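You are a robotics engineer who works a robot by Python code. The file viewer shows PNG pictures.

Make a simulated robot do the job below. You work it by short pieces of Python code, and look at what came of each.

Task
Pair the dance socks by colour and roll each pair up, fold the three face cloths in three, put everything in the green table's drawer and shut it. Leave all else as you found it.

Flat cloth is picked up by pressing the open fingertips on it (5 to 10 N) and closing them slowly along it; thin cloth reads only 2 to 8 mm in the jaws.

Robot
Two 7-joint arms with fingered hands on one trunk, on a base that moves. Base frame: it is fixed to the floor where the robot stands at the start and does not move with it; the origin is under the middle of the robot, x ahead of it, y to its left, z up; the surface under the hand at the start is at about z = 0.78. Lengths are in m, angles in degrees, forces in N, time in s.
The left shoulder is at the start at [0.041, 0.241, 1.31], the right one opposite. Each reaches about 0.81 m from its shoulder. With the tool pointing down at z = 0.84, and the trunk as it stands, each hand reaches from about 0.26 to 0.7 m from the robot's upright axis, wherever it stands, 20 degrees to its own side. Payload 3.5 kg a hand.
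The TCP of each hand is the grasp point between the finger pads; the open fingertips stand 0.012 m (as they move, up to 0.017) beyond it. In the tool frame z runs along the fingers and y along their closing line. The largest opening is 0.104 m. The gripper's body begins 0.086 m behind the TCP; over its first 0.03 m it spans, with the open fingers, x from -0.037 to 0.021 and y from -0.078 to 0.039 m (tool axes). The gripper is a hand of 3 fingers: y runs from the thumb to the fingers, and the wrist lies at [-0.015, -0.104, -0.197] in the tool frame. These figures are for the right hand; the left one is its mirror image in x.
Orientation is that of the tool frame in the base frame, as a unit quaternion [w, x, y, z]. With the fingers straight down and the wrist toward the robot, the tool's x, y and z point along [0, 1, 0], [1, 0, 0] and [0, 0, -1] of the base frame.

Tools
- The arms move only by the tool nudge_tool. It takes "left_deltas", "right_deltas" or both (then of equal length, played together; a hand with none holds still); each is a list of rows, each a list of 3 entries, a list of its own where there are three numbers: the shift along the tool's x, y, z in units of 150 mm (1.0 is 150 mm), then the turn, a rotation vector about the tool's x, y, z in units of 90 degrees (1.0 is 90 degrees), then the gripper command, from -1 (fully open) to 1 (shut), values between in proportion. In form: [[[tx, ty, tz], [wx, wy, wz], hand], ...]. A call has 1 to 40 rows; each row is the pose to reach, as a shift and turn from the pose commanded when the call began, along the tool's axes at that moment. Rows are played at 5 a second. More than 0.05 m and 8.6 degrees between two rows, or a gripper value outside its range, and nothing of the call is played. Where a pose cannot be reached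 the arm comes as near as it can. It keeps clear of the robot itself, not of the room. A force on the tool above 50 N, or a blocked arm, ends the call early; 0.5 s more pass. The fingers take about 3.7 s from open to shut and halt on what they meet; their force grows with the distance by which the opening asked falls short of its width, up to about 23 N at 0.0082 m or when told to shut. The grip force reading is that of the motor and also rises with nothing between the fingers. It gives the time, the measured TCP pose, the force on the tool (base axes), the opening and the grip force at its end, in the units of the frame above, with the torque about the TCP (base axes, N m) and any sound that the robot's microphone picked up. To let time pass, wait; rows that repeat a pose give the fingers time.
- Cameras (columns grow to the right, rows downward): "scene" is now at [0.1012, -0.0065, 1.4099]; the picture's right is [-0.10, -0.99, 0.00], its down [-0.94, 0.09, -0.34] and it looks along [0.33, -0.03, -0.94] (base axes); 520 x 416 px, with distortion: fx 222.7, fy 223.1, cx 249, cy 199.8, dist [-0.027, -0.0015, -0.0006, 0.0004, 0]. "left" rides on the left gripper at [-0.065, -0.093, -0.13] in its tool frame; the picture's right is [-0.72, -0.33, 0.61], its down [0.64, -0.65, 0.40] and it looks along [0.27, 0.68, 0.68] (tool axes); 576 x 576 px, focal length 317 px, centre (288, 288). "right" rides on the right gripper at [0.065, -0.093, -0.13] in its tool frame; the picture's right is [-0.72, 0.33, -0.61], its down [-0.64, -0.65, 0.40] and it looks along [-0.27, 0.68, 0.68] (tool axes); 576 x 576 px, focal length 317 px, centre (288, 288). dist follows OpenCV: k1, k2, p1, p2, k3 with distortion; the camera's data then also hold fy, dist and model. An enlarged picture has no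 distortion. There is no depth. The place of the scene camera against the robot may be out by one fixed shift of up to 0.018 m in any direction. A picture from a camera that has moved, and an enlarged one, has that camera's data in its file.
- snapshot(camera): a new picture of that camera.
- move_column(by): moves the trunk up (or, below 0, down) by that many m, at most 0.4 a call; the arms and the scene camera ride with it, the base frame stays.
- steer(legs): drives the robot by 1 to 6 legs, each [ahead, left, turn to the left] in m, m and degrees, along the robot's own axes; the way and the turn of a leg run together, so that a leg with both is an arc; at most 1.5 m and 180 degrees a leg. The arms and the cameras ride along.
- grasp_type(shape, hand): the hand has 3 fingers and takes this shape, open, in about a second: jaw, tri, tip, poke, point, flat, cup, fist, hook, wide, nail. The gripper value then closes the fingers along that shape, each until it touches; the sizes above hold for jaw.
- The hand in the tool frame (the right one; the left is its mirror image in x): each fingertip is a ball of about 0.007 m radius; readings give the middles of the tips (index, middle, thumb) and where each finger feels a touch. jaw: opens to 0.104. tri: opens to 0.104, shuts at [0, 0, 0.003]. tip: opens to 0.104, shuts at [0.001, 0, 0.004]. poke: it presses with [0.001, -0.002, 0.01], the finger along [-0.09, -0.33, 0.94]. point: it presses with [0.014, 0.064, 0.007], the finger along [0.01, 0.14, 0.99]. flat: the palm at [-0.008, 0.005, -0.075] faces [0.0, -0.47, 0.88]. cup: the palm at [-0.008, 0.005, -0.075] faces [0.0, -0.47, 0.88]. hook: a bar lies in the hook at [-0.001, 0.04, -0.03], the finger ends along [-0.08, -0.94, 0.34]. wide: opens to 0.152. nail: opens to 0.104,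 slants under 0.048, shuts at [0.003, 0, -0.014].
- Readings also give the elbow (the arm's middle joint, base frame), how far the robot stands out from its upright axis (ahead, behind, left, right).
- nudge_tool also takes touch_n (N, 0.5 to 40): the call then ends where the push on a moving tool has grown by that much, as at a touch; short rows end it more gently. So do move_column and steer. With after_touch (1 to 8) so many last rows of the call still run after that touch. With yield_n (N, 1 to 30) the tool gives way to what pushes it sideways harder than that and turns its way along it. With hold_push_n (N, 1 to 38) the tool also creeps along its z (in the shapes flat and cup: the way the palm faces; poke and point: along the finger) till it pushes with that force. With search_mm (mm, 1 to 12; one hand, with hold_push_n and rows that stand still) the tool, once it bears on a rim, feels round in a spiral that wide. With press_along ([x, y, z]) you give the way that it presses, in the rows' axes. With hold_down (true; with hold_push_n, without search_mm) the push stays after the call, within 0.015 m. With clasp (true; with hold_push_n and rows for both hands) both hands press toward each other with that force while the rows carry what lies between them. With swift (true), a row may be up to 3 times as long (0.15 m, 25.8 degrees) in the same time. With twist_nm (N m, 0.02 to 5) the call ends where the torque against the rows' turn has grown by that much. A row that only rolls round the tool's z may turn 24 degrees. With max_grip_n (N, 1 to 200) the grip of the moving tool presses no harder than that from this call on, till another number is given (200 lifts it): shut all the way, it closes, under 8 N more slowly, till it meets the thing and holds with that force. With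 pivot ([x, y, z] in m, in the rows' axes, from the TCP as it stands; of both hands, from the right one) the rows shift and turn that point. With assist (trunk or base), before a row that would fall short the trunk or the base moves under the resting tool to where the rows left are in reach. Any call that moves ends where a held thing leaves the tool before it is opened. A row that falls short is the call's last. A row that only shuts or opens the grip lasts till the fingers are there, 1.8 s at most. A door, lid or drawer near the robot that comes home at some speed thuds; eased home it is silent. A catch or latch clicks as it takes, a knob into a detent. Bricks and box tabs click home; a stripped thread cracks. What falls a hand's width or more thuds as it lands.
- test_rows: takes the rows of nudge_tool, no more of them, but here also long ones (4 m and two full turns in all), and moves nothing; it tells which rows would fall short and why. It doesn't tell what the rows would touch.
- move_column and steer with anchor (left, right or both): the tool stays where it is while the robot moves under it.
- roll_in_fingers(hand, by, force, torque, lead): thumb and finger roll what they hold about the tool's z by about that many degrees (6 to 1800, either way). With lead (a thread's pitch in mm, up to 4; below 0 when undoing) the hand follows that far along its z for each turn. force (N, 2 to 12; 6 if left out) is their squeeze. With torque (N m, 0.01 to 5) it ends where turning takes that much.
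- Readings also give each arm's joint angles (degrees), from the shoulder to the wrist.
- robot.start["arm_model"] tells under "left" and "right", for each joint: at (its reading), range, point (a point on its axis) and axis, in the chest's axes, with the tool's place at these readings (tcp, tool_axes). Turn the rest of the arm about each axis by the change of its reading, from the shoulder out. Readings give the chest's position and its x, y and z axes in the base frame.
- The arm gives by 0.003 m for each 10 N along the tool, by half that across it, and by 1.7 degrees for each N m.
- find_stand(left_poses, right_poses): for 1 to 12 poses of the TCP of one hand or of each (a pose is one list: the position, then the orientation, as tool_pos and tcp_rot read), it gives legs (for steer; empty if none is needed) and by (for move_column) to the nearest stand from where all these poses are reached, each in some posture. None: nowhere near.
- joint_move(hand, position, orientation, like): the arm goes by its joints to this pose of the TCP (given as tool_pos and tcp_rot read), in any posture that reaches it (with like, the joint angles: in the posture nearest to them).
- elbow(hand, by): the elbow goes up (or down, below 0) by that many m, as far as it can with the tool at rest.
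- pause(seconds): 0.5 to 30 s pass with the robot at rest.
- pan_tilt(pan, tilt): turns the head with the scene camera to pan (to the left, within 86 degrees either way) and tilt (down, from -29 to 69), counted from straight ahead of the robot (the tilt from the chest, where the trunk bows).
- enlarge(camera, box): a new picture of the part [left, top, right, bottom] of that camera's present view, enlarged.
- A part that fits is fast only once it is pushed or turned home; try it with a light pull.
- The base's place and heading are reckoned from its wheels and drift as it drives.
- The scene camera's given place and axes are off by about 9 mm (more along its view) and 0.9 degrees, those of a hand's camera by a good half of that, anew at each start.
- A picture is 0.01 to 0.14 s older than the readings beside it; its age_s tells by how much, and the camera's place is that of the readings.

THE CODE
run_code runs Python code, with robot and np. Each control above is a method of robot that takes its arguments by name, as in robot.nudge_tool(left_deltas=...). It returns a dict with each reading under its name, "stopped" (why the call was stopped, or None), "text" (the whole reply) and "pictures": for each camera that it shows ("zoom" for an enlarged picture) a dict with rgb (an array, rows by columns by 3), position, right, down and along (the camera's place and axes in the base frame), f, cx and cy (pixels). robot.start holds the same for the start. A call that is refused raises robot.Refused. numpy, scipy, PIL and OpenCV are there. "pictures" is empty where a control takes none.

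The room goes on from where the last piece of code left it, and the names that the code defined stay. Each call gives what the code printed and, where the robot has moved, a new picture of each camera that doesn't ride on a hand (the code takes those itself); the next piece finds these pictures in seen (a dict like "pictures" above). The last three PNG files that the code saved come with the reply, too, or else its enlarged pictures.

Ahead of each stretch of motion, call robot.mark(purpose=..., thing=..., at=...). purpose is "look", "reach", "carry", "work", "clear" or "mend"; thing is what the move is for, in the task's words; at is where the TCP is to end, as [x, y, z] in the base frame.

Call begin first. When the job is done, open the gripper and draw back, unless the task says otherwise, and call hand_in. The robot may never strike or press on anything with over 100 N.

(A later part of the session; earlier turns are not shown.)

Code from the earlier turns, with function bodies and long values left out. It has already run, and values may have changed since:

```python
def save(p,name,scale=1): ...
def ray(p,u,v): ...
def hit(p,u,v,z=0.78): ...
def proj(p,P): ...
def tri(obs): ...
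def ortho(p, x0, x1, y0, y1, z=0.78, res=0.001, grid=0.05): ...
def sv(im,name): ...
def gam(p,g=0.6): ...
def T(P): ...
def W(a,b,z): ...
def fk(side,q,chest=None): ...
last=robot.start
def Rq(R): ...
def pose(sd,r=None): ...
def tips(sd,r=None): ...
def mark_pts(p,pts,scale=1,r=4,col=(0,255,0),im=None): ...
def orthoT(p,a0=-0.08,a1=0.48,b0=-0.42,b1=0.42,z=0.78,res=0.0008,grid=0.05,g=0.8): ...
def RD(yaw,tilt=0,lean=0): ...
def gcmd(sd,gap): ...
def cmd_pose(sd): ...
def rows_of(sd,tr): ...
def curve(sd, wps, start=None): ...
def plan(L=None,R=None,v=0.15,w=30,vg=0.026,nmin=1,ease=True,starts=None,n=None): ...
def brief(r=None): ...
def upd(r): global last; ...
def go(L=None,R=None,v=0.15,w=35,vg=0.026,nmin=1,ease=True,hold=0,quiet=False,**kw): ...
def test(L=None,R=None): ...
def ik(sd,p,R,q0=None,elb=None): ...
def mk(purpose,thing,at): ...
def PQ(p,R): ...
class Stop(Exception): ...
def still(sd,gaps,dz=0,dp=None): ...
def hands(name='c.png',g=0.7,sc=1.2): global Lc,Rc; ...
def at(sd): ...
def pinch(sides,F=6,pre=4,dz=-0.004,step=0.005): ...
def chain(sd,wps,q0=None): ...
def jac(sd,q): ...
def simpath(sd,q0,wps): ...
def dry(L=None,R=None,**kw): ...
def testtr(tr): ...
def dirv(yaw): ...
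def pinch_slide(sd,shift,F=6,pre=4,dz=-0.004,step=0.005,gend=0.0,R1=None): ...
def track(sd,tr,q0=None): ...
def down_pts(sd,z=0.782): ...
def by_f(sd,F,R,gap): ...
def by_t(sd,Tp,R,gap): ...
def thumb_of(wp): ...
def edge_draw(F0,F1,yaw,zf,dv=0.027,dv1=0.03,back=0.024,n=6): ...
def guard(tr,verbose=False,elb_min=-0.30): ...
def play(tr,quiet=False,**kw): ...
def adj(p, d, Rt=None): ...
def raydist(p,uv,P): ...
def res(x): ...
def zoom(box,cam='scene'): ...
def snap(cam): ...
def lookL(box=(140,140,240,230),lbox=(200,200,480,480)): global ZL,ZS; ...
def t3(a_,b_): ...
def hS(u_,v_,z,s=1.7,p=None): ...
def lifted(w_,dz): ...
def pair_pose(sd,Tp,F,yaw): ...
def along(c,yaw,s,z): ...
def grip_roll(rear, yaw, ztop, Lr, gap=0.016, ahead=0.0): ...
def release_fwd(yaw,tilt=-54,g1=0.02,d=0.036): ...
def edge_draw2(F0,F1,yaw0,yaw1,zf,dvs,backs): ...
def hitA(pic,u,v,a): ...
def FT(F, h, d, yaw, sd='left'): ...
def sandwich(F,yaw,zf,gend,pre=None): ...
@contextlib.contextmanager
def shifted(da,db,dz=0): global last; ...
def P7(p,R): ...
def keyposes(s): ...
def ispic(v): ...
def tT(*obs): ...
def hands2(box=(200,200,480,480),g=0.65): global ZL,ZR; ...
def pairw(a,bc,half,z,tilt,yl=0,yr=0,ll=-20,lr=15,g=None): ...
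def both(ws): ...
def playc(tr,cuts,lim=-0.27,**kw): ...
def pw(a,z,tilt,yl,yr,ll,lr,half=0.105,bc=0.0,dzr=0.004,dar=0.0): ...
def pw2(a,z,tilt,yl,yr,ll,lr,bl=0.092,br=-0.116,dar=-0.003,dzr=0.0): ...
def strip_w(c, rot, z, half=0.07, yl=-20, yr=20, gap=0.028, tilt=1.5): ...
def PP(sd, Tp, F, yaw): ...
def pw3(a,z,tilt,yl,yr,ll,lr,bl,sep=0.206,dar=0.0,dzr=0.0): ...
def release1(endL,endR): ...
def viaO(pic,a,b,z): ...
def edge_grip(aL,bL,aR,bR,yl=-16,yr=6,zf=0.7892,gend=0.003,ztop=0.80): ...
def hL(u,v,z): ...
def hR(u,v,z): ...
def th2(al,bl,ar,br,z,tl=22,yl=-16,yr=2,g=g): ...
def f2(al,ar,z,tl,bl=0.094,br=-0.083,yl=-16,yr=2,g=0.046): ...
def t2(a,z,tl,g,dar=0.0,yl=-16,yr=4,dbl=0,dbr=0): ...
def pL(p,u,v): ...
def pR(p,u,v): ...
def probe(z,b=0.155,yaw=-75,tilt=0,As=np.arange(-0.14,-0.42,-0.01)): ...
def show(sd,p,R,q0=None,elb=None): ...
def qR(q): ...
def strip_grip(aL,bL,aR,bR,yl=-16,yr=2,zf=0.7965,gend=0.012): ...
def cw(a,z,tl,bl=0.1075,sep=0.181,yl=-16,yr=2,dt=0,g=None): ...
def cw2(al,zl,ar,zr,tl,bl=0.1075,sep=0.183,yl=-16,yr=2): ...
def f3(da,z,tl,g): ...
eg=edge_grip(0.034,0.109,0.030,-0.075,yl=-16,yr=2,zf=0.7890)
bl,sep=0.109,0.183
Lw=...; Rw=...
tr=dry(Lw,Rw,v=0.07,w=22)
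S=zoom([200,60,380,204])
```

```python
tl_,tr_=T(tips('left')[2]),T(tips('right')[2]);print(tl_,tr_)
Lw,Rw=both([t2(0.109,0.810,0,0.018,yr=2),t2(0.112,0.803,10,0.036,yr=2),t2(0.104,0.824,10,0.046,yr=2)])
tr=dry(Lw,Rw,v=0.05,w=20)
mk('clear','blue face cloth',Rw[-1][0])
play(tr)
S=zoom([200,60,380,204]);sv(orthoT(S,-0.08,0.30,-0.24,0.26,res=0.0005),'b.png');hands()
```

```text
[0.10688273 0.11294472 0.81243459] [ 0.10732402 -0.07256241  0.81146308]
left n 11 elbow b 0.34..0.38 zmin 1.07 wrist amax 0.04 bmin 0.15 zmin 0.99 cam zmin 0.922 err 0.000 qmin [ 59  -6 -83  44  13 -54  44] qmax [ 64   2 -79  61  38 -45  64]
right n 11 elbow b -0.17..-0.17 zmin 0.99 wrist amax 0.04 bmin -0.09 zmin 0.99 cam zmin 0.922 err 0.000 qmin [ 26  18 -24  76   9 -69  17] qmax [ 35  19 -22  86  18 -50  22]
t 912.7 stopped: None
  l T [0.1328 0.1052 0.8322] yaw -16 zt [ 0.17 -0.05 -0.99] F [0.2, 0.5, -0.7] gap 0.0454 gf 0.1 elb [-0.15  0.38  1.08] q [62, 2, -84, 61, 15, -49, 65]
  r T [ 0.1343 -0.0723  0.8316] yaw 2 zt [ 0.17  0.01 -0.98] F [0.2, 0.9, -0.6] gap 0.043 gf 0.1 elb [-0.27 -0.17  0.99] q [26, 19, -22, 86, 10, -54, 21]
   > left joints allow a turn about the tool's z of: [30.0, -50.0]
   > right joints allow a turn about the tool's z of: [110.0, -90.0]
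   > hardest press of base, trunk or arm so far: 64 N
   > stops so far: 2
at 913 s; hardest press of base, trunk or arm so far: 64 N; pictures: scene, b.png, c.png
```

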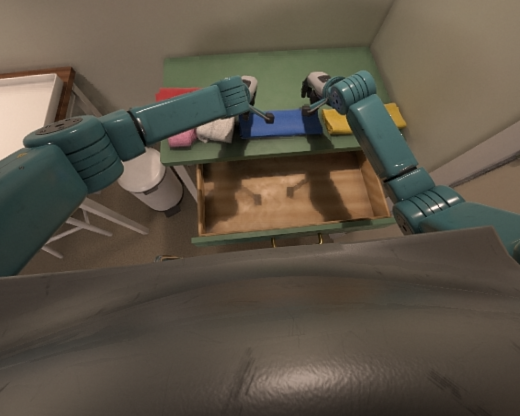

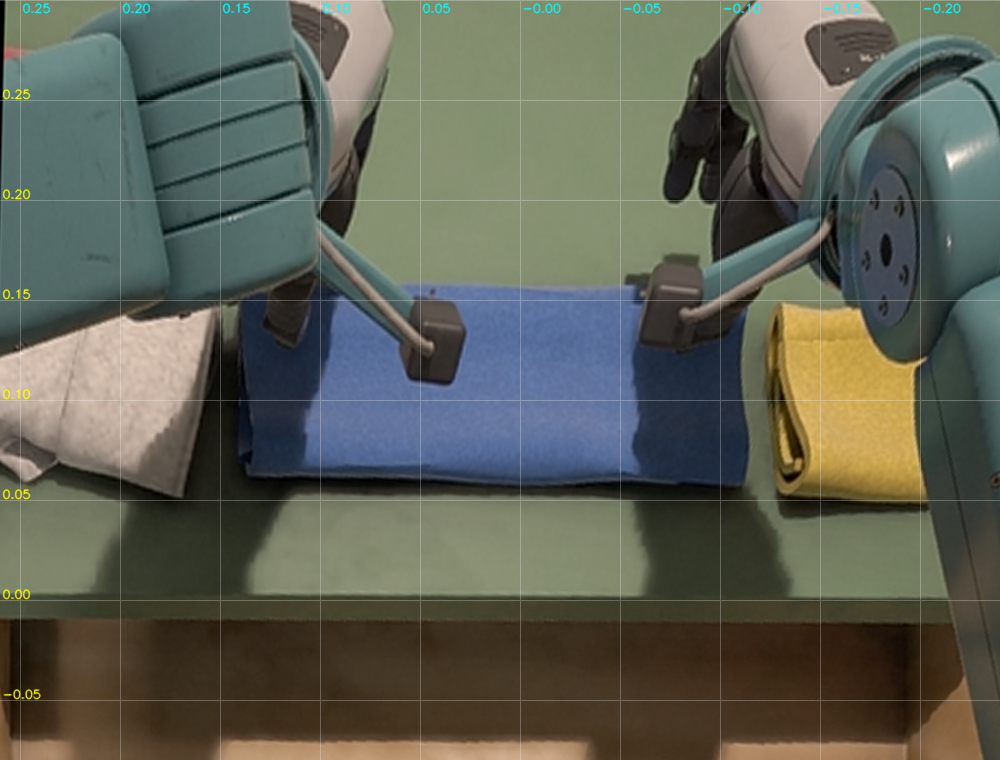

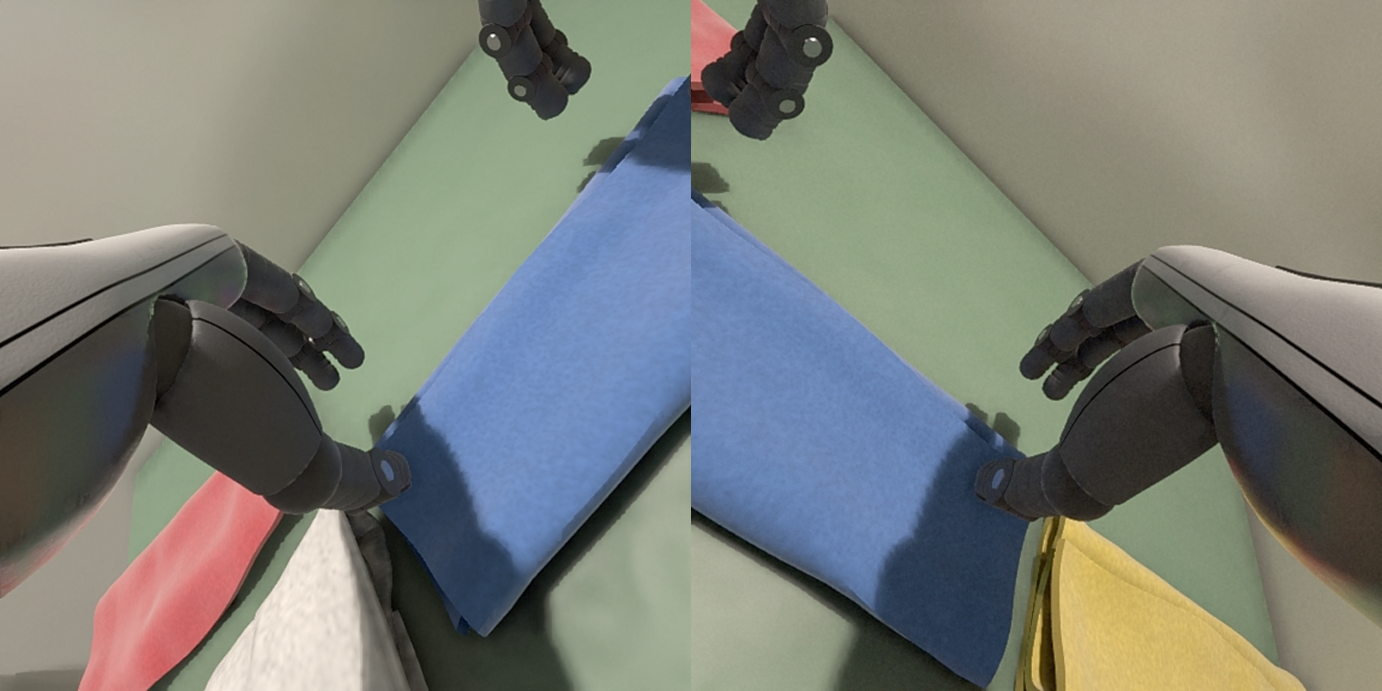

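```python
def deep(aL,bL,aR,bR,zl=0.7950,zr=0.7950,yl=-16,yr=2,bL2=None,bR2=None):
    out={}
    for sd,a_,b_,b2,y,zf,tf in (('left',aL,bL,bL2,yl,zl,46),('right',aR,bR,bR2,yr,zr,43)):
        b2=b_ if b2 is None else b2
        w=[by_f(sd,W(a_,b_,zf+0.022),RD(y,4),0.056),by_f(sd,W(a_,b_,zf),RD(y,3),0.058),
           by_f(sd,W(0.052,b2,zf),RD(y,6),0.062),FT(W(0.028,b2,zf),0.074,0.032,y,sd),FT(W(0.006,b2,zf),0.064,0.050,y,sd),
           FT(W(0.004,b2,zf),0.040,0.044,y,sd),FT(W(0.003,b2,zf),0.028,0.029,y,sd)]
        p,R,g=by_f(sd,W(0.0,b2,zf+0.002),RD(y,tf),0.012);w.append((p,R,0.0));out[sd]=w
    return out
dg=deep(0.103,0.101,0.101,-0.073)
tr=dry(dg['left'][:2],dg['right'][:2],v=[0.09,0.04],w=25)
mk('reach','blue face cloth',dg['right'][-1][0])
play(tr);print([T(t).round(4) for s in('left','right') for t in tips(s)])
```

```text
left n 8 elbow b 0.39..0.40 zmin 1.06 wrist amax -0.00 bmin 0.16 zmin 0.99 cam zmin 0.922 err 0.000 qmin [ 57   3 -86  65  15 -59  66] qmax [ 61   7 -85  75  17 -51  68]
right n 8 elbow b -0.19..-0.18 zmin 0.98 wrist amax -0.01 bmin -0.09 zmin 0.99 cam zmin 0.922 err 0.000 qmin [ 17  20 -22  89   9 -63  22] qmax [ 24  22 -21  99  10 -56  24]
t 914.8 stopped: None
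  l T [0.0679 0.1087 0.7979] yaw -16 zt [ 0.06 -0.02 -1.  ] F [0.0, 2.4, 4.0] gap 0.0561 gf 0.0 elb [-0.16  0.4   1.06] q [57, 5, -86, 71, 16, -56, 68]
  r T [ 0.0646 -0.0713  0.7987] yaw 2 zt [ 0.05  0.   -1.  ] F [-0.4, 0.3, 2.9] gap 0.0571 gf 0.0 elb [-0.31 -0.19  0.98] q [18, 22, -22, 95, 10, -60, 24]
   > left joints allow a turn about the tool's z of: [40.0, -60.0]
   > right joints allow a turn about the tool's z of: [130.0, -120.0]
   > hardest press of base, trunk or arm so far: 64 N
   > stops so far: 2
[array([0.1008, 0.093 , 0.796 ]), array([0.105 , 0.11  , 0.7954]), array([0.0336, 0.1184, 0.7922]), array([ 0.1005, -0.0634,  0.7962]), array([ 0.0993, -0.0808,  0.7968]), array([ 0.0297, -0.0733,  0.7942])]
at 915 s; hardest press of base, trunk or arm so far: 64 N; pictures: scene
```

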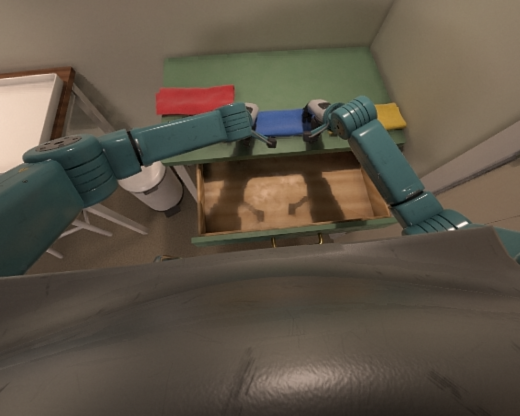

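```python
dg=deep(0.103,0.101,0.101,-0.073,zl=0.7946,zr=0.7942)
tr=dry(dg['left'][2:5],dg['right'][2:5],v=[0.06,0.05,0.045],w=25)
print(len(tr['right']),[ (round(x[0][5]),x[1][1].round(2)) for x in track('right',tr['right'])])
playc(tr,[7],lim=-0.27)
S=zoom([200,90,380,210]);sv(orthoT(S,-0.08,0.16,-0.18,0.20,z=0.785,res=0.0004),'b.png');hands2()
```

```text
left n 12 elbow b 0.40..0.43 zmin 0.99 wrist amax -0.05 bmin 0.16 zmin 0.86 cam zmin 0.818 err 0.000 qmin [ 37   6 -99  73 -51 -67  69] qmax [ 56  12 -87  88  15 -57 108]
right n 12 elbow b -0.20..-0.10 zmin 0.96 wrist amax -0.06 bmin -0.09 zmin 0.86 cam zmin 0.818 err 0.000 qmin [-18   3 -22  96 -33 -60  25] qmax [ 16  25  -1 108   9   0  37]
12 [(-60, np.float64(-0.19)), (-60, np.float64(-0.19)), (-59, np.float64(-0.2)), (-59, np.float64(-0.2)), (-58, np.float64(-0.2)), (-51, np.float64(-0.2)), (-44, np.float64(-0.2)), (-35, np.float64(-0.19)), (-27, np.float64(-0.17)), (-17, np.float64(-0.15)), (-6, np.float64(-0.12)), (0, np.float64(-0.1))]
elbow -0.196 [-3, 23, -18, 108, -6, -44, 32]
elbow -0.105 [-18, 4, -2, 99, -33, -1, 36]
t 918.3 stopped: None
  l T [-0.0276  0.1092  0.7732] yaw -16 zt [ 0.59 -0.17 -0.79] F [1.4, 1.3, 2.3] gap 0.0645 gf 0.0 elb [-0.24  0.43  0.99] q [38, 11, -100, 82, -50, -68, 108]
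  r T [-0.0281 -0.0712  0.7732] yaw 2 zt [ 0.61  0.02 -0.79] F [1.0, 1.6, 2.7] gap 0.0676 gf 0.2 elb [-0.49 -0.11  0.96] q [-18, 4, -2, 99, -33, -1, 36]
   > left joints allow a turn about the tool's z of: [120.0, -60.0]
   > right joints allow a turn about the tool's z of: [0.0, -120.0]
   > hardest press of base, trunk or arm so far: 64 N
   > stops so far: 2
at 918 s; hardest press of base, trunk or arm so far: 64 N; pictures: scene, b.png, c.png
```

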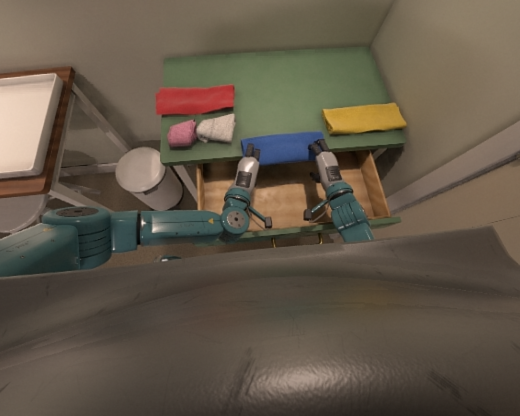

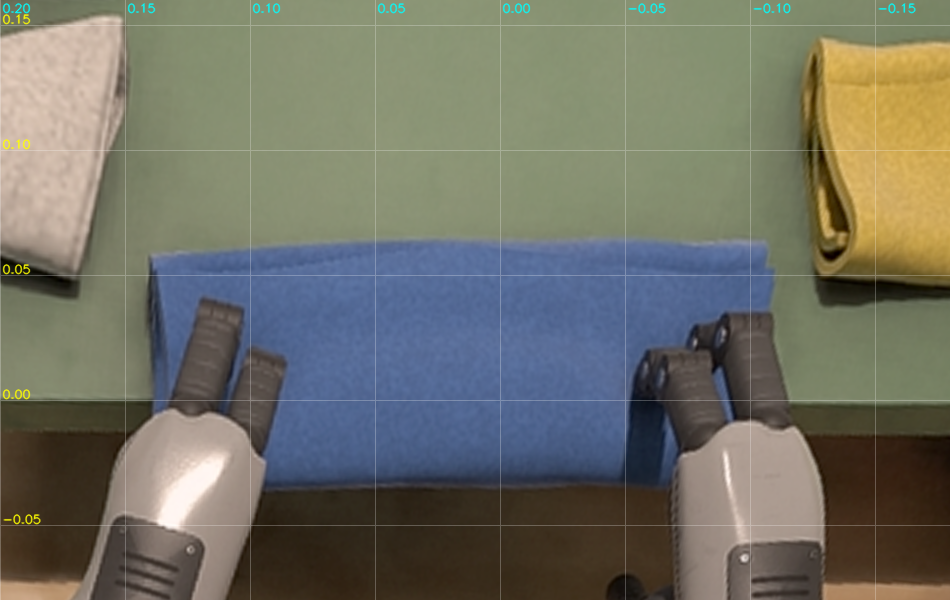

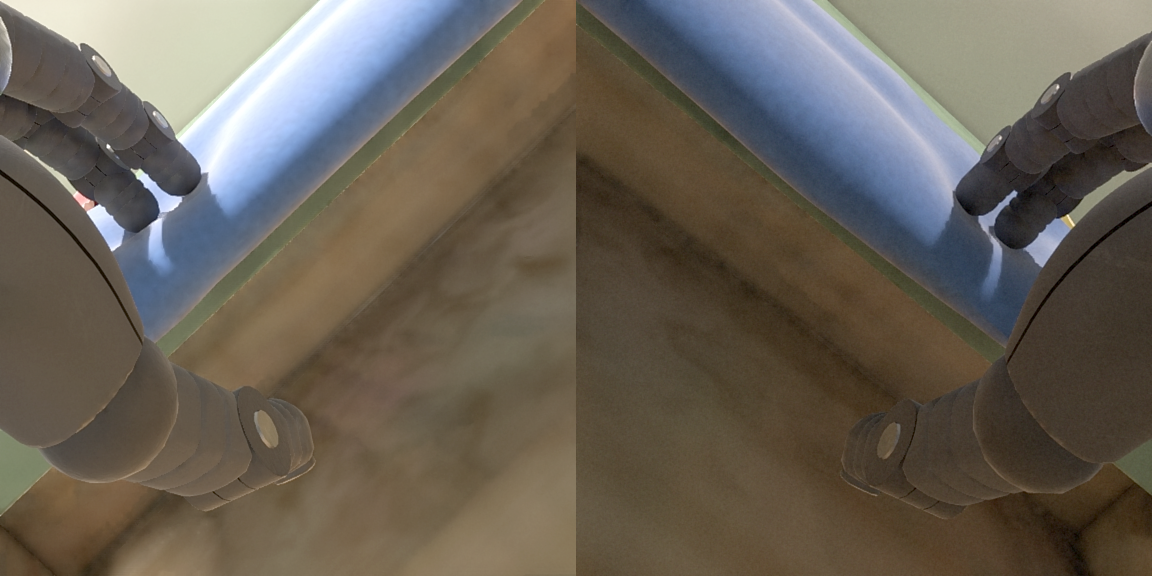

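```python
tr=dry(dg['left'][5:],dg['right'][5:],v=0.05,w=25)
for sd in tr: tr[sd]+=[tr[sd][-1]]*2
playc(tr,[6],lim=-0.27,max_grip_n=9)
S=zoom([200,90,380,210]);sv(orthoT(S,-0.08,0.16,-0.18,0.20,z=0.785,res=0.0004),'b.png');hands2()
```

```text
left n 14 elbow b 0.41..0.43 zmin 0.99 wrist amax -0.21 bmin 0.18 zmin 0.83 cam zmin 0.794 err 0.000 qmin [  36    8 -103   72  -62  -71  110] qmax [  38   11 -101   80  -51  -68  119]
right n 14 elbow b -0.10..-0.06 zmin 0.96 wrist amax -0.22 bmin -0.09 zmin 0.83 cam zmin 0.794 err 0.000 qmin [-18  -5  -1  90 -35   1  30] qmax [-16   3   7  98 -33  19  35]
elbow -0.147 [-15, 13, -12, 91, 45, 19, -34]
elbow -0.119 [-16, 7, -5, 98, 46, 7, -40]
t 923.7 stopped: None
  l T [-0.0123  0.1018  0.7901] yaw -16 zt [ 0.69 -0.2  -0.69] F [0.6, 0.4, 3.1] gap 0.0017 gf 9.3 elb [-0.24  0.42  0.99] q [37, 9, -100, 76, -59, -70, 114]
  r T [-0.012  -0.0706  0.7898] yaw 2 zt [ 0.68  0.03 -0.73] F [0.1, 1.4, 1.0] gap 0.0084 gf 9.2 elb [-0.48 -0.12  0.96] q [-16, 7, -5, 98, 46, 7, -40]
   > left_mean force: [0.46, 0.66, 3.49]
   > right_mean force: [0.3, 1.63, 1.24]
   > left joints allow a turn about the tool's z of: [120.0, -50.0]
   > right joints allow a turn about the tool's z of: [10.0, -310.0]
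   > hardest press of base, trunk or arm so far: 64 N
   > stops so far: 2
at 924 s; hardest press of base, trunk or arm so far: 64 N; pictures: scene, b.png, c.png
```

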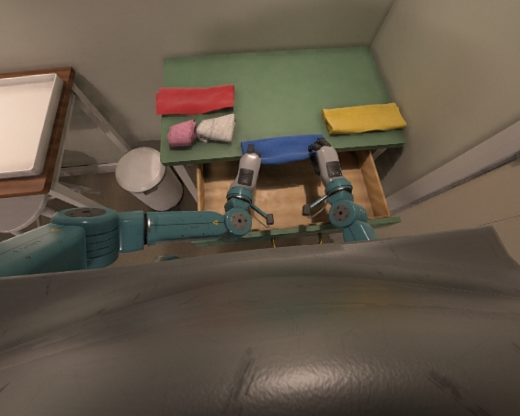

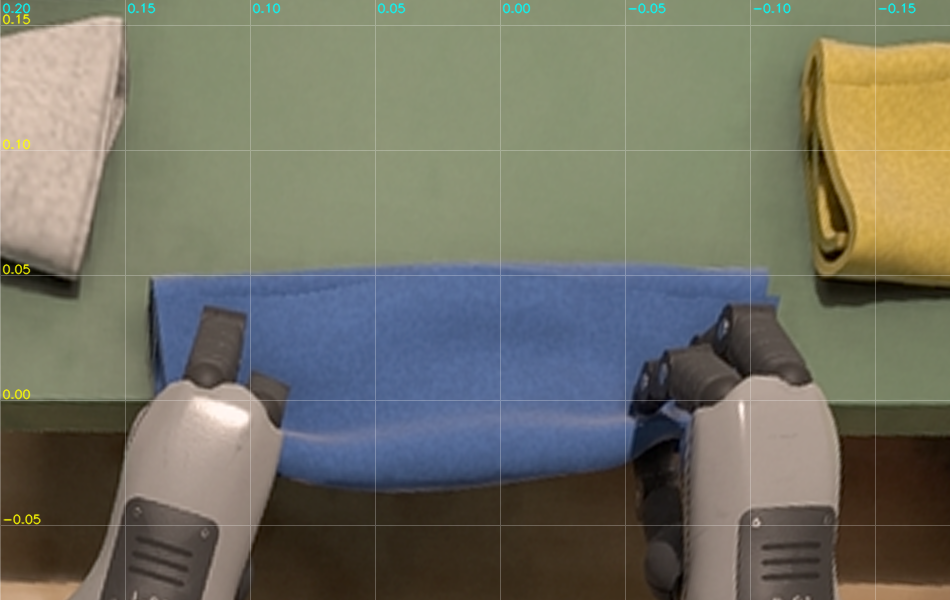

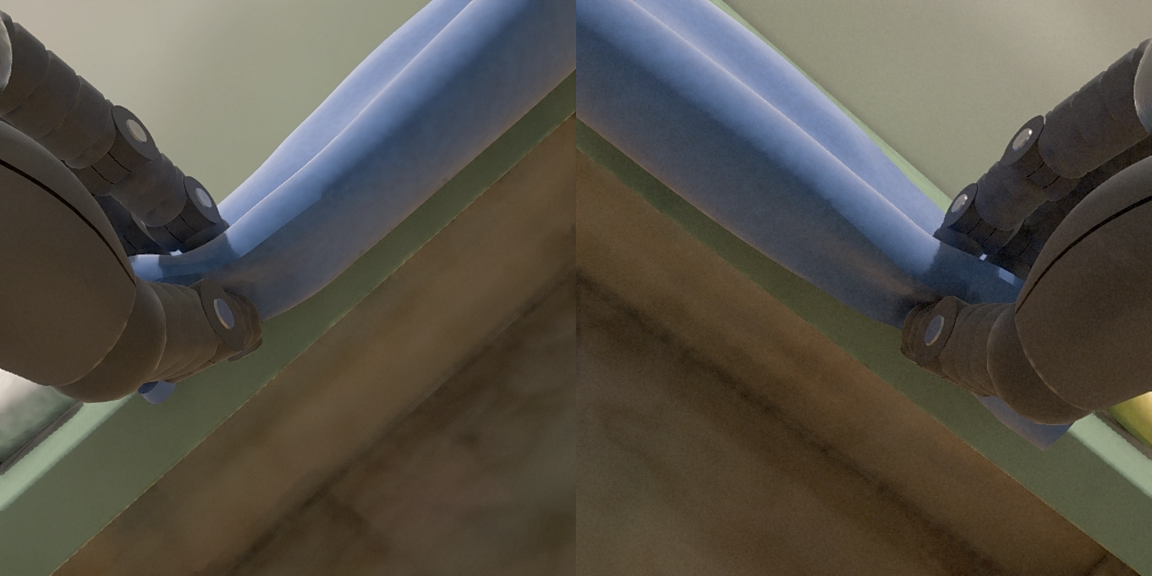

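```python
def cw(a,z,tl,dt=0,g=None,bl=0.1015,sep=0.173,yl=-16,yr=2): return (W(a,bl,z),RD(yl,tl),g),(W(a,bl-sep,z),RD(yr,tl+dt),g)
Lw,Rw=both([cw(-0.030,0.803,45,-2),cw(-0.060,0.804,42,-1),cw(-0.064,0.775,36),cw(-0.066,0.745,29),cw(-0.080,0.724,22)])
tr=dry(Lw,Rw,v=0.08,w=22);testtr(tr)
print(len(tr['right']),[ (round(x[0][5]),x[1][1].round(2)) for x in track('right',tr['right'])])
mk('carry','blue face cloth',W(-0.11,-0.071,0.696))
play(tr)
S=zoom([200,120,380,240]);sv(orthoT(S,-0.22,0.05,-0.16,0.20,z=0.685,res=0.0004),'b.png');hands(g=0.55)
```

```text
left n 10 elbow b 0.42..0.43 zmin 0.98 wrist amax -0.22 bmin 0.16 zmin 0.86 cam zmin 0.810 err 0.000 qmin [  34    9 -101   79  -58  -74   98] qmax [ 37  12 -98  89 -35 -66 112]
right n 10 elbow b -0.12..-0.04 zmin 0.96 wrist amax -0.23 bmin -0.09 zmin 0.87 cam zmin 0.810 err 0.000 qmin [-26 -10  -4 100  33 -20 -44] qmax [-18   6  10 108  45   5 -40]
every row is in reach
10 [(5, np.float64(-0.12)), (4, np.float64(-0.11)), (3, np.float64(-0.11)), (2, np.float64(-0.11)), (-1, np.float64(-0.1)), (-3, np.float64(-0.09)), (-8, np.float64(-0.08)), (-13, np.float64(-0.06)), (-18, np.float64(-0.05)), (-20, np.float64(-0.04))]
t 927.0 stopped: None
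  l T [-0.0798  0.1021  0.7233] yaw -16 zt [ 0.36 -0.1  -0.93] F [0.7, 0.3, 0.1] gap 0.0019 gf 9.6 elb [-0.26  0.42  0.98] q [34, 9, -98, 82, -35, -66, 98]
  r T [-0.08   -0.0714  0.723 ] yaw 2 zt [ 0.37  0.01 -0.93] F [0.0, 2.0, -0.6] gap 0.0069 gf 8.5 elb [-0.47 -0.22  0.99] q [-15, 28, -27, 102, 134, 29, -106]
   > left joints allow a turn about the tool's z of: [170.0, -40.0]
   > right joints allow a turn about the tool's z of: [50.0, -300.0]
   > hardest press of base, trunk or arm so far: 64 N
   > stops so far: 2
at 927 s; hardest press of base, trunk or arm so far: 64 N; pictures: scene, b.png, c.png
```

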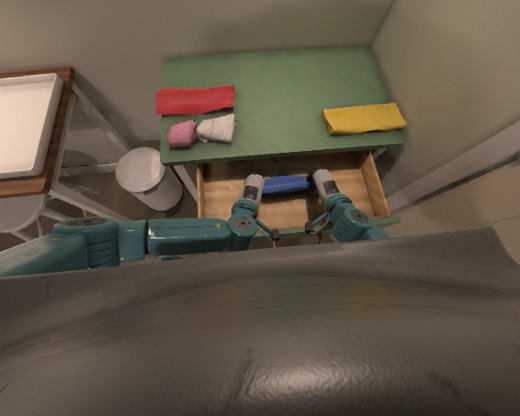

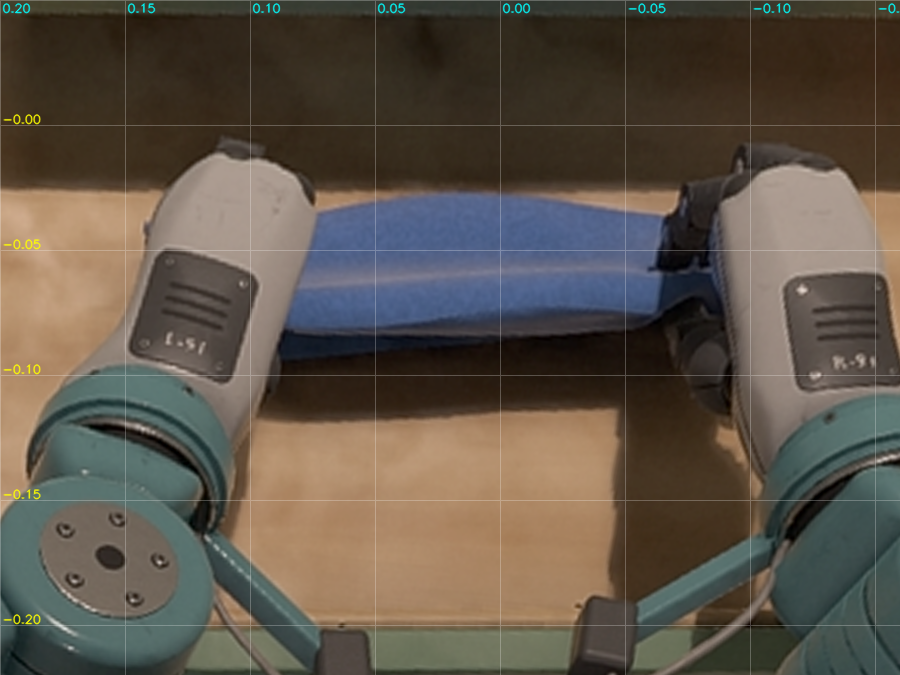

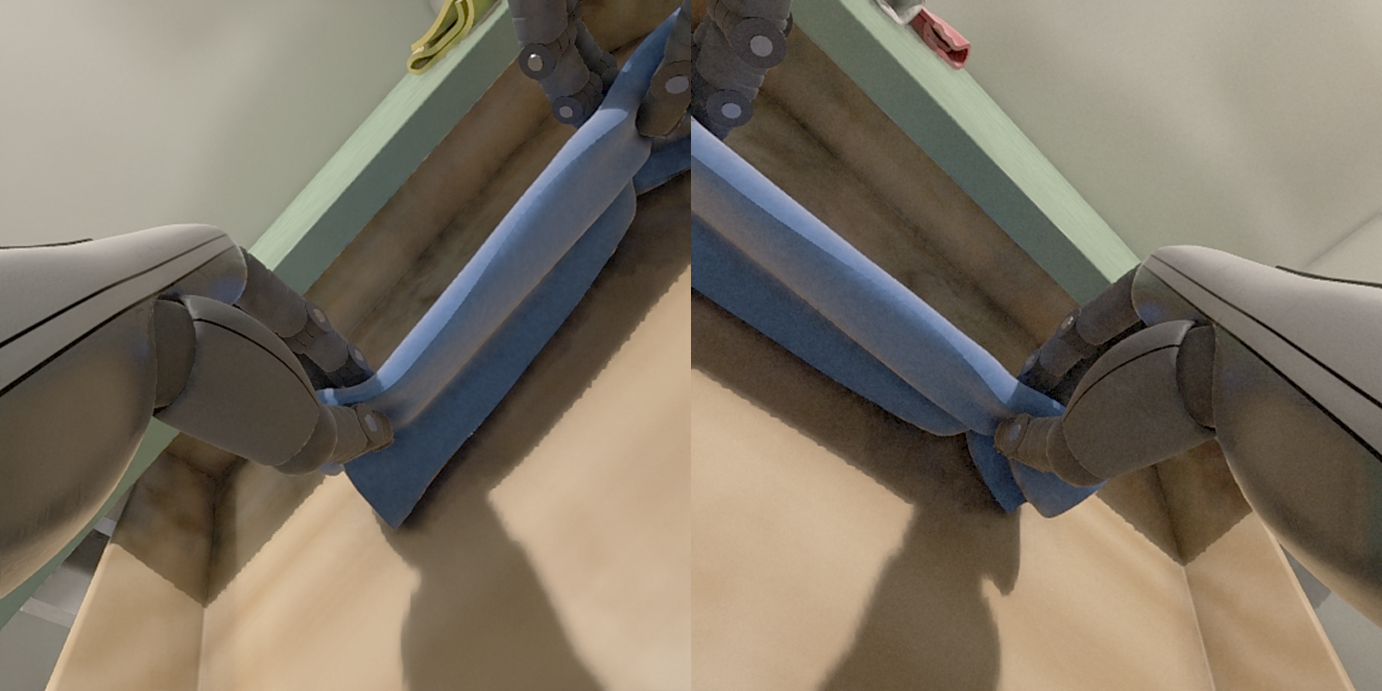

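```python
print(hL(395,527,0.68),hL(520,375,0.68),hR(900,405,0.68),hR(1012,512,0.68))
Lw,Rw=both([cw(-0.105,0.733,18),cw(-0.138,0.729,13)])
tr=dry(Lw,Rw,v=0.06,w=22);testtr(tr)
print(len(tr['right']),[ (x[0].round().astype(int).tolist(),x[1][1].round(2)) for x in track('right',tr['right'])])
```

```text
[-0.101  0.13   0.68 ] [-0.094  0.043  0.68 ] [-0.077 -0.026  0.68 ] [-0.088 -0.1    0.68 ]
left n 7 elbow b 0.42..0.42 zmin 0.98 wrist amax -0.24 bmin 0.16 zmin 0.87 cam zmin 0.814 err 0.000 qmin [ 32  10 -98  84 -34 -73  91] qmax [ 34  11 -98  92 -26 -67  97]
right n 7 elbow b -0.25..-0.22 zmin 0.99 wrist amax -0.25 bmin -0.09 zmin 0.87 cam zmin 0.813 err 0.000 qmin [ -20   29  -31  103  136   30 -113] qmax [ -16   36  -27  112  146   39 -107]
every row is in reach
7 [([-16, 29, -27, 103, 136, 30, -107], np.float64(-0.22)), ([-17, 31, -28, 106, 139, 33, -109], np.float64(-0.23)), ([-17, 33, -29, 108, 141, 35, -110], np.float64(-0.24)), ([-18, 34, -30, 110, 143, 36, -111], np.float64(-0.24)), ([-19, 35, -30, 111, 144, 38, -112], np.float64(-0.25)), ([-20, 36, -30, 112, 146, 39, -112], np.float64(-0.25)), ([-20, 36, -31, 112, 146, 39, -113], np.float64(-0.25))]
at 927 s; hardest press of base, trunk or arm so far: 64 N; pictures: scene
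```

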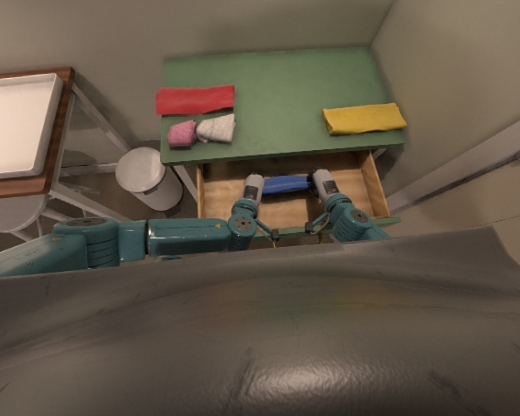

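```python
playc(tr,[4],lim=-0.27)
S=zoom([200,120,380,240]);sv(orthoT(S,-0.22,0.05,-0.16,0.20,z=0.685,res=0.0004),'b.png');hands(g=0.55)
```

```text
elbow -0.243 [-18, 34, -30, 110, 143, 37, -111]
elbow -0.249 [-20, 35, -30, 112, 146, 39, -113]
t 929.5 stopped: None
  l T [-0.1376  0.101   0.7286] yaw -16 zt [ 0.22 -0.06 -0.97] F [0.6, 0.7, -0.4] gap 0.0019 gf 9.2 elb [-0.27  0.42  0.98] q [32, 11, -98, 92, -26, -73, 91]
  r T [-0.1379 -0.0712  0.729 ] yaw 2 zt [ 0.23  0.01 -0.97] F [0.7, 1.7, -0.6] gap 0.0067 gf 9.1 elb [-0.49 -0.25  1.01] q [-20, 35, -30, 112, 146, 39, -113]
   > left joints allow a turn about the tool's z of: [170.0, -40.0]
   > right joints allow a turn about the tool's z of: [60.0, -300.0]
   > hardest press of base, trunk or arm so far: 64 N
   > stops so far: 2
at 929 s; hardest press of base, trunk or arm so far: 64 N; pictures: scene, b.png, c.png
```

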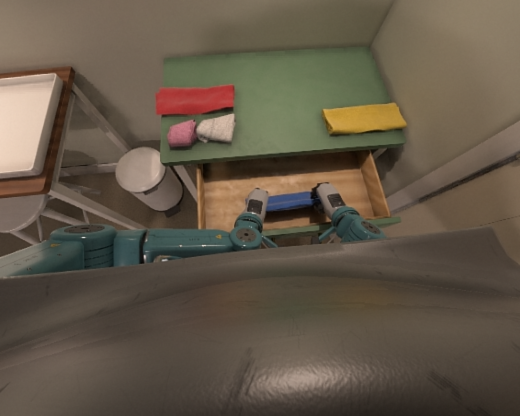

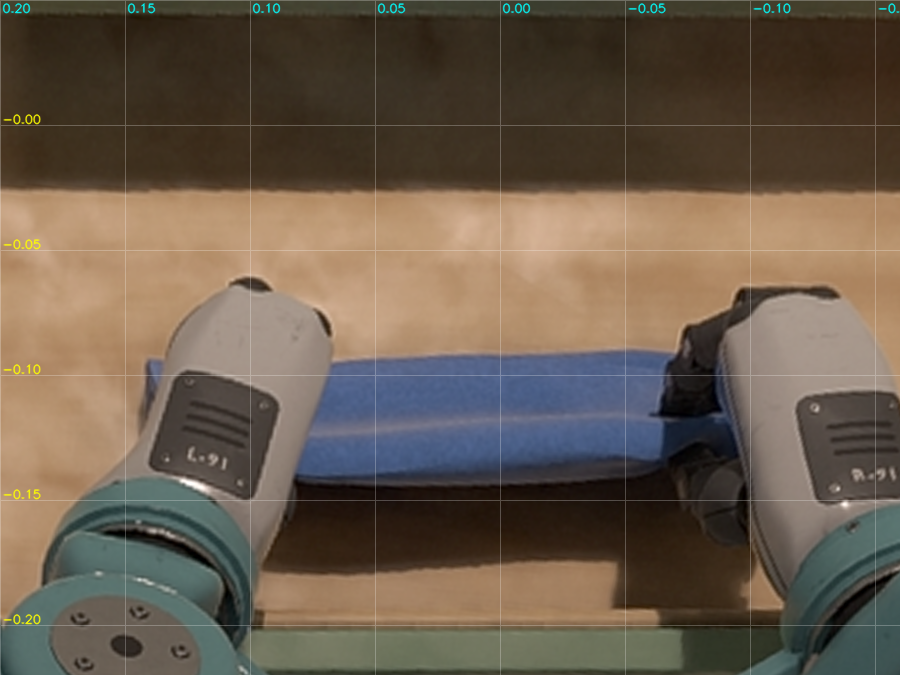

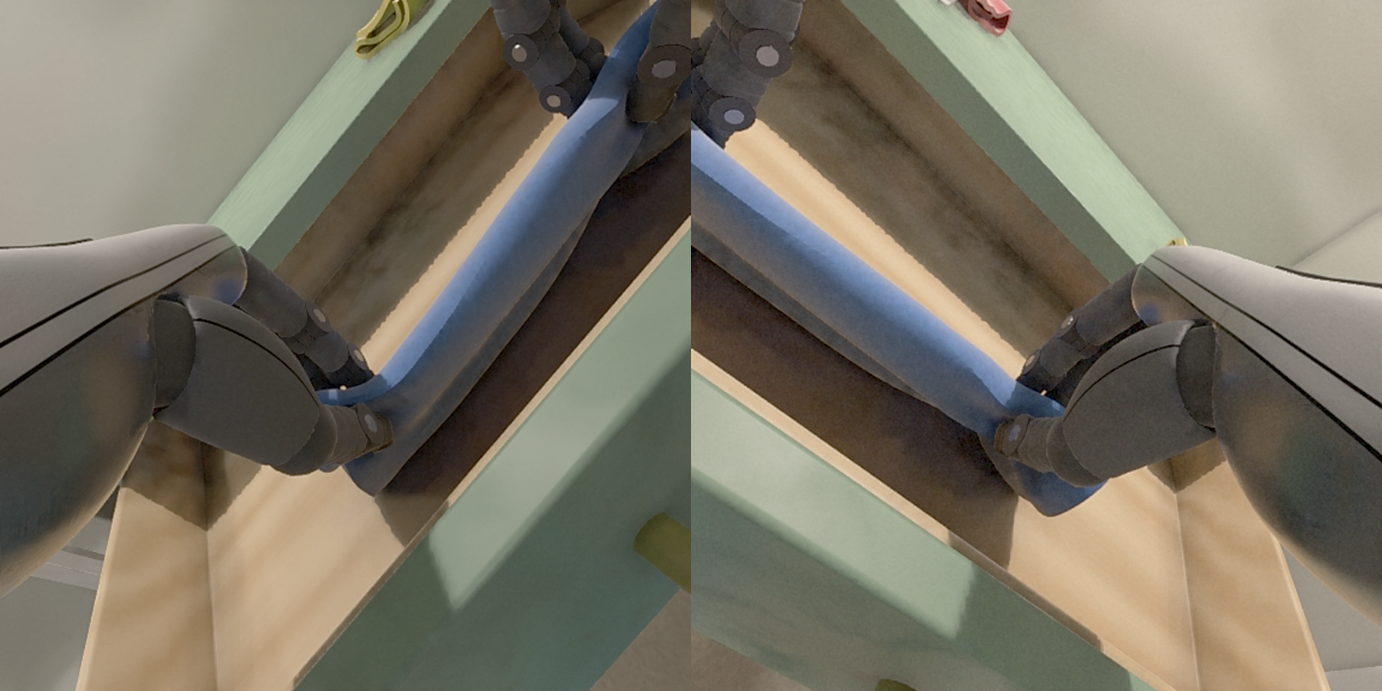

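```python
Lw,Rw=both([cw(-0.137,0.712,12),cw(-0.130,0.699,13),cw(-0.10,0.697,17)])
tr=dry(Lw,Rw,v=0.05,w=20)
play(tr)
S=zoom([200,120,380,240]);sv(orthoT(S,-0.22,0.05,-0.16,0.20,z=0.685,res=0.0004),'b.png');hands(g=0.55)
```

```text
left n 8 elbow b 0.41..0.42 zmin 0.97 wrist amax -0.25 bmin 0.16 zmin 0.86 cam zmin 0.794 err 0.000 qmin [ 31   8 -99  79 -32 -73  91] qmax [ 32  10 -98  91 -26 -64  98]
right n 8 elbow b -0.25..-0.22 zmin 0.99 wrist amax -0.26 bmin -0.09 zmin 0.86 cam zmin 0.794 err 0.000 qmin [ -20   29  -31  100  138   30 -113] qmax [ -15   35  -29  112  146   39 -109]
t 931.6 stopped: None
  l T [-0.1007  0.1012  0.6979] yaw -16 zt [ 0.28 -0.08 -0.96] F [-1.2, 0.5, 2.9] gap 0.0021 gf 8.8 elb [-0.27  0.41  0.98] q [32, 8, -98, 79, -31, -64, 97]
  r T [-0.1004 -0.0706  0.6972] yaw 2 zt [ 0.29  0.01 -0.96] F [0.0, 1.5, -0.1] gap 0.0067 gf 8.6 elb [-0.47 -0.22  0.99] q [-15, 29, -29, 100, 139, 30, -109]
   > left joints allow a turn about the tool's z of: [170.0, -40.0]
   > right joints allow a turn about the tool's z of: [50.0, -300.0]
   > hardest press of base, trunk or arm so far: 64 N
   > stops so far: 2
at 932 s; hardest press of base, trunk or arm so far: 64 N; pictures: scene, b.png, c.png
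```

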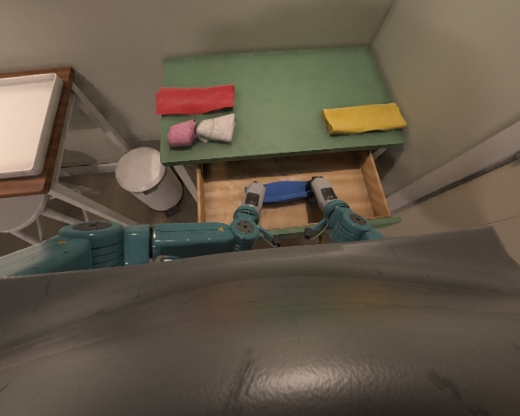

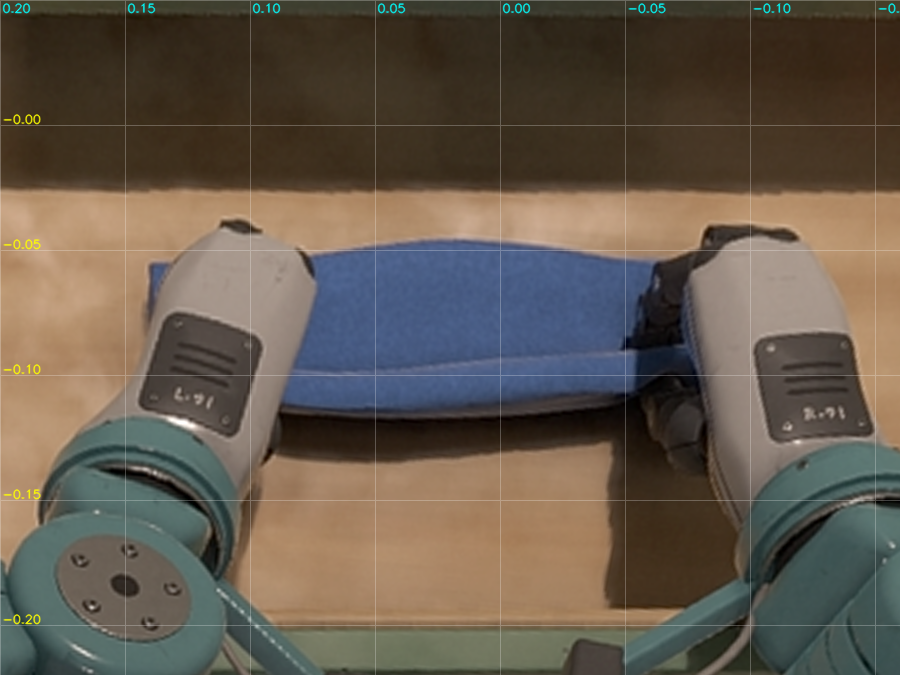

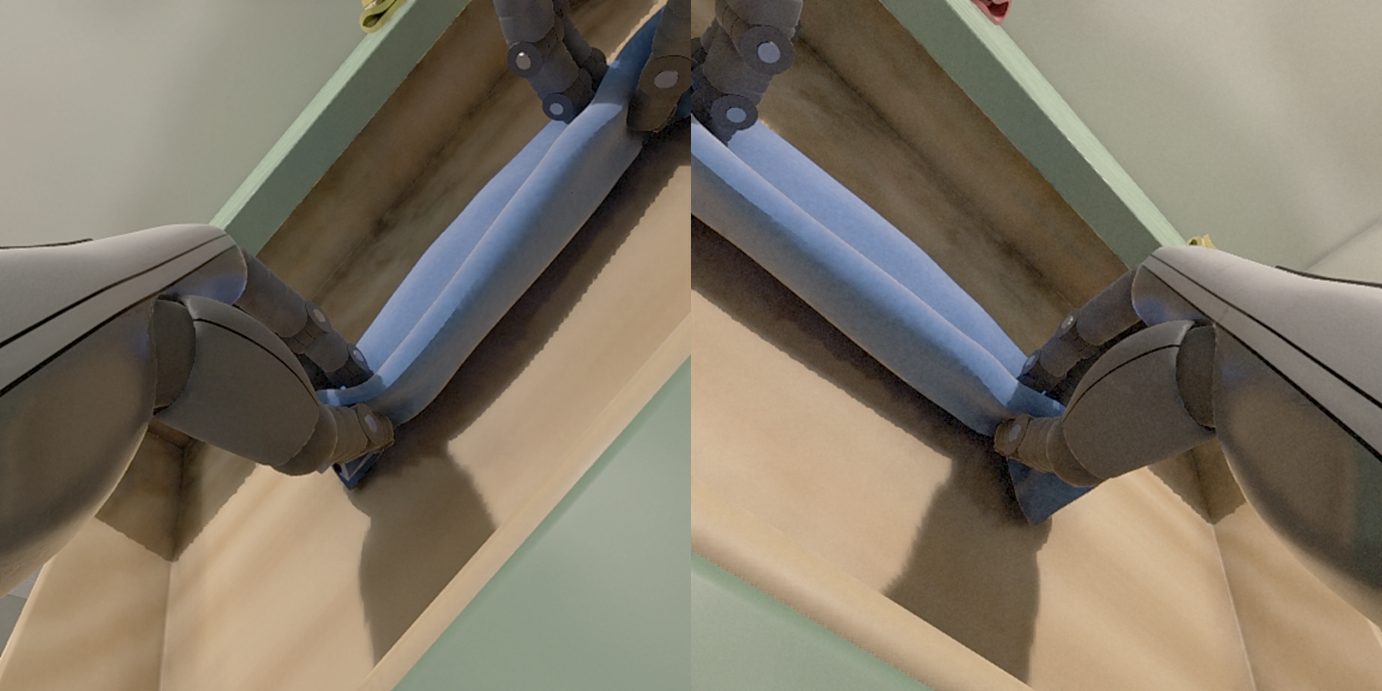

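```python
Z1=zoom((245,340,345,440),'left');Z2=zoom((235,350,345,460),'right');Z3=zoom((470,40,576,146),'left')
sv(np.hstack([np.asarray(gam(z,0.4)['rgb']) for z in (Z1,Z2,Z3)]),'c.png')
Z=zoom([236,172,326,212]);save(gam(Z,0.6),'a.png',2.6)
```

```text
at 932 s; hardest press of base, trunk or arm so far: 64 N; pictures: c.png, a.png
```

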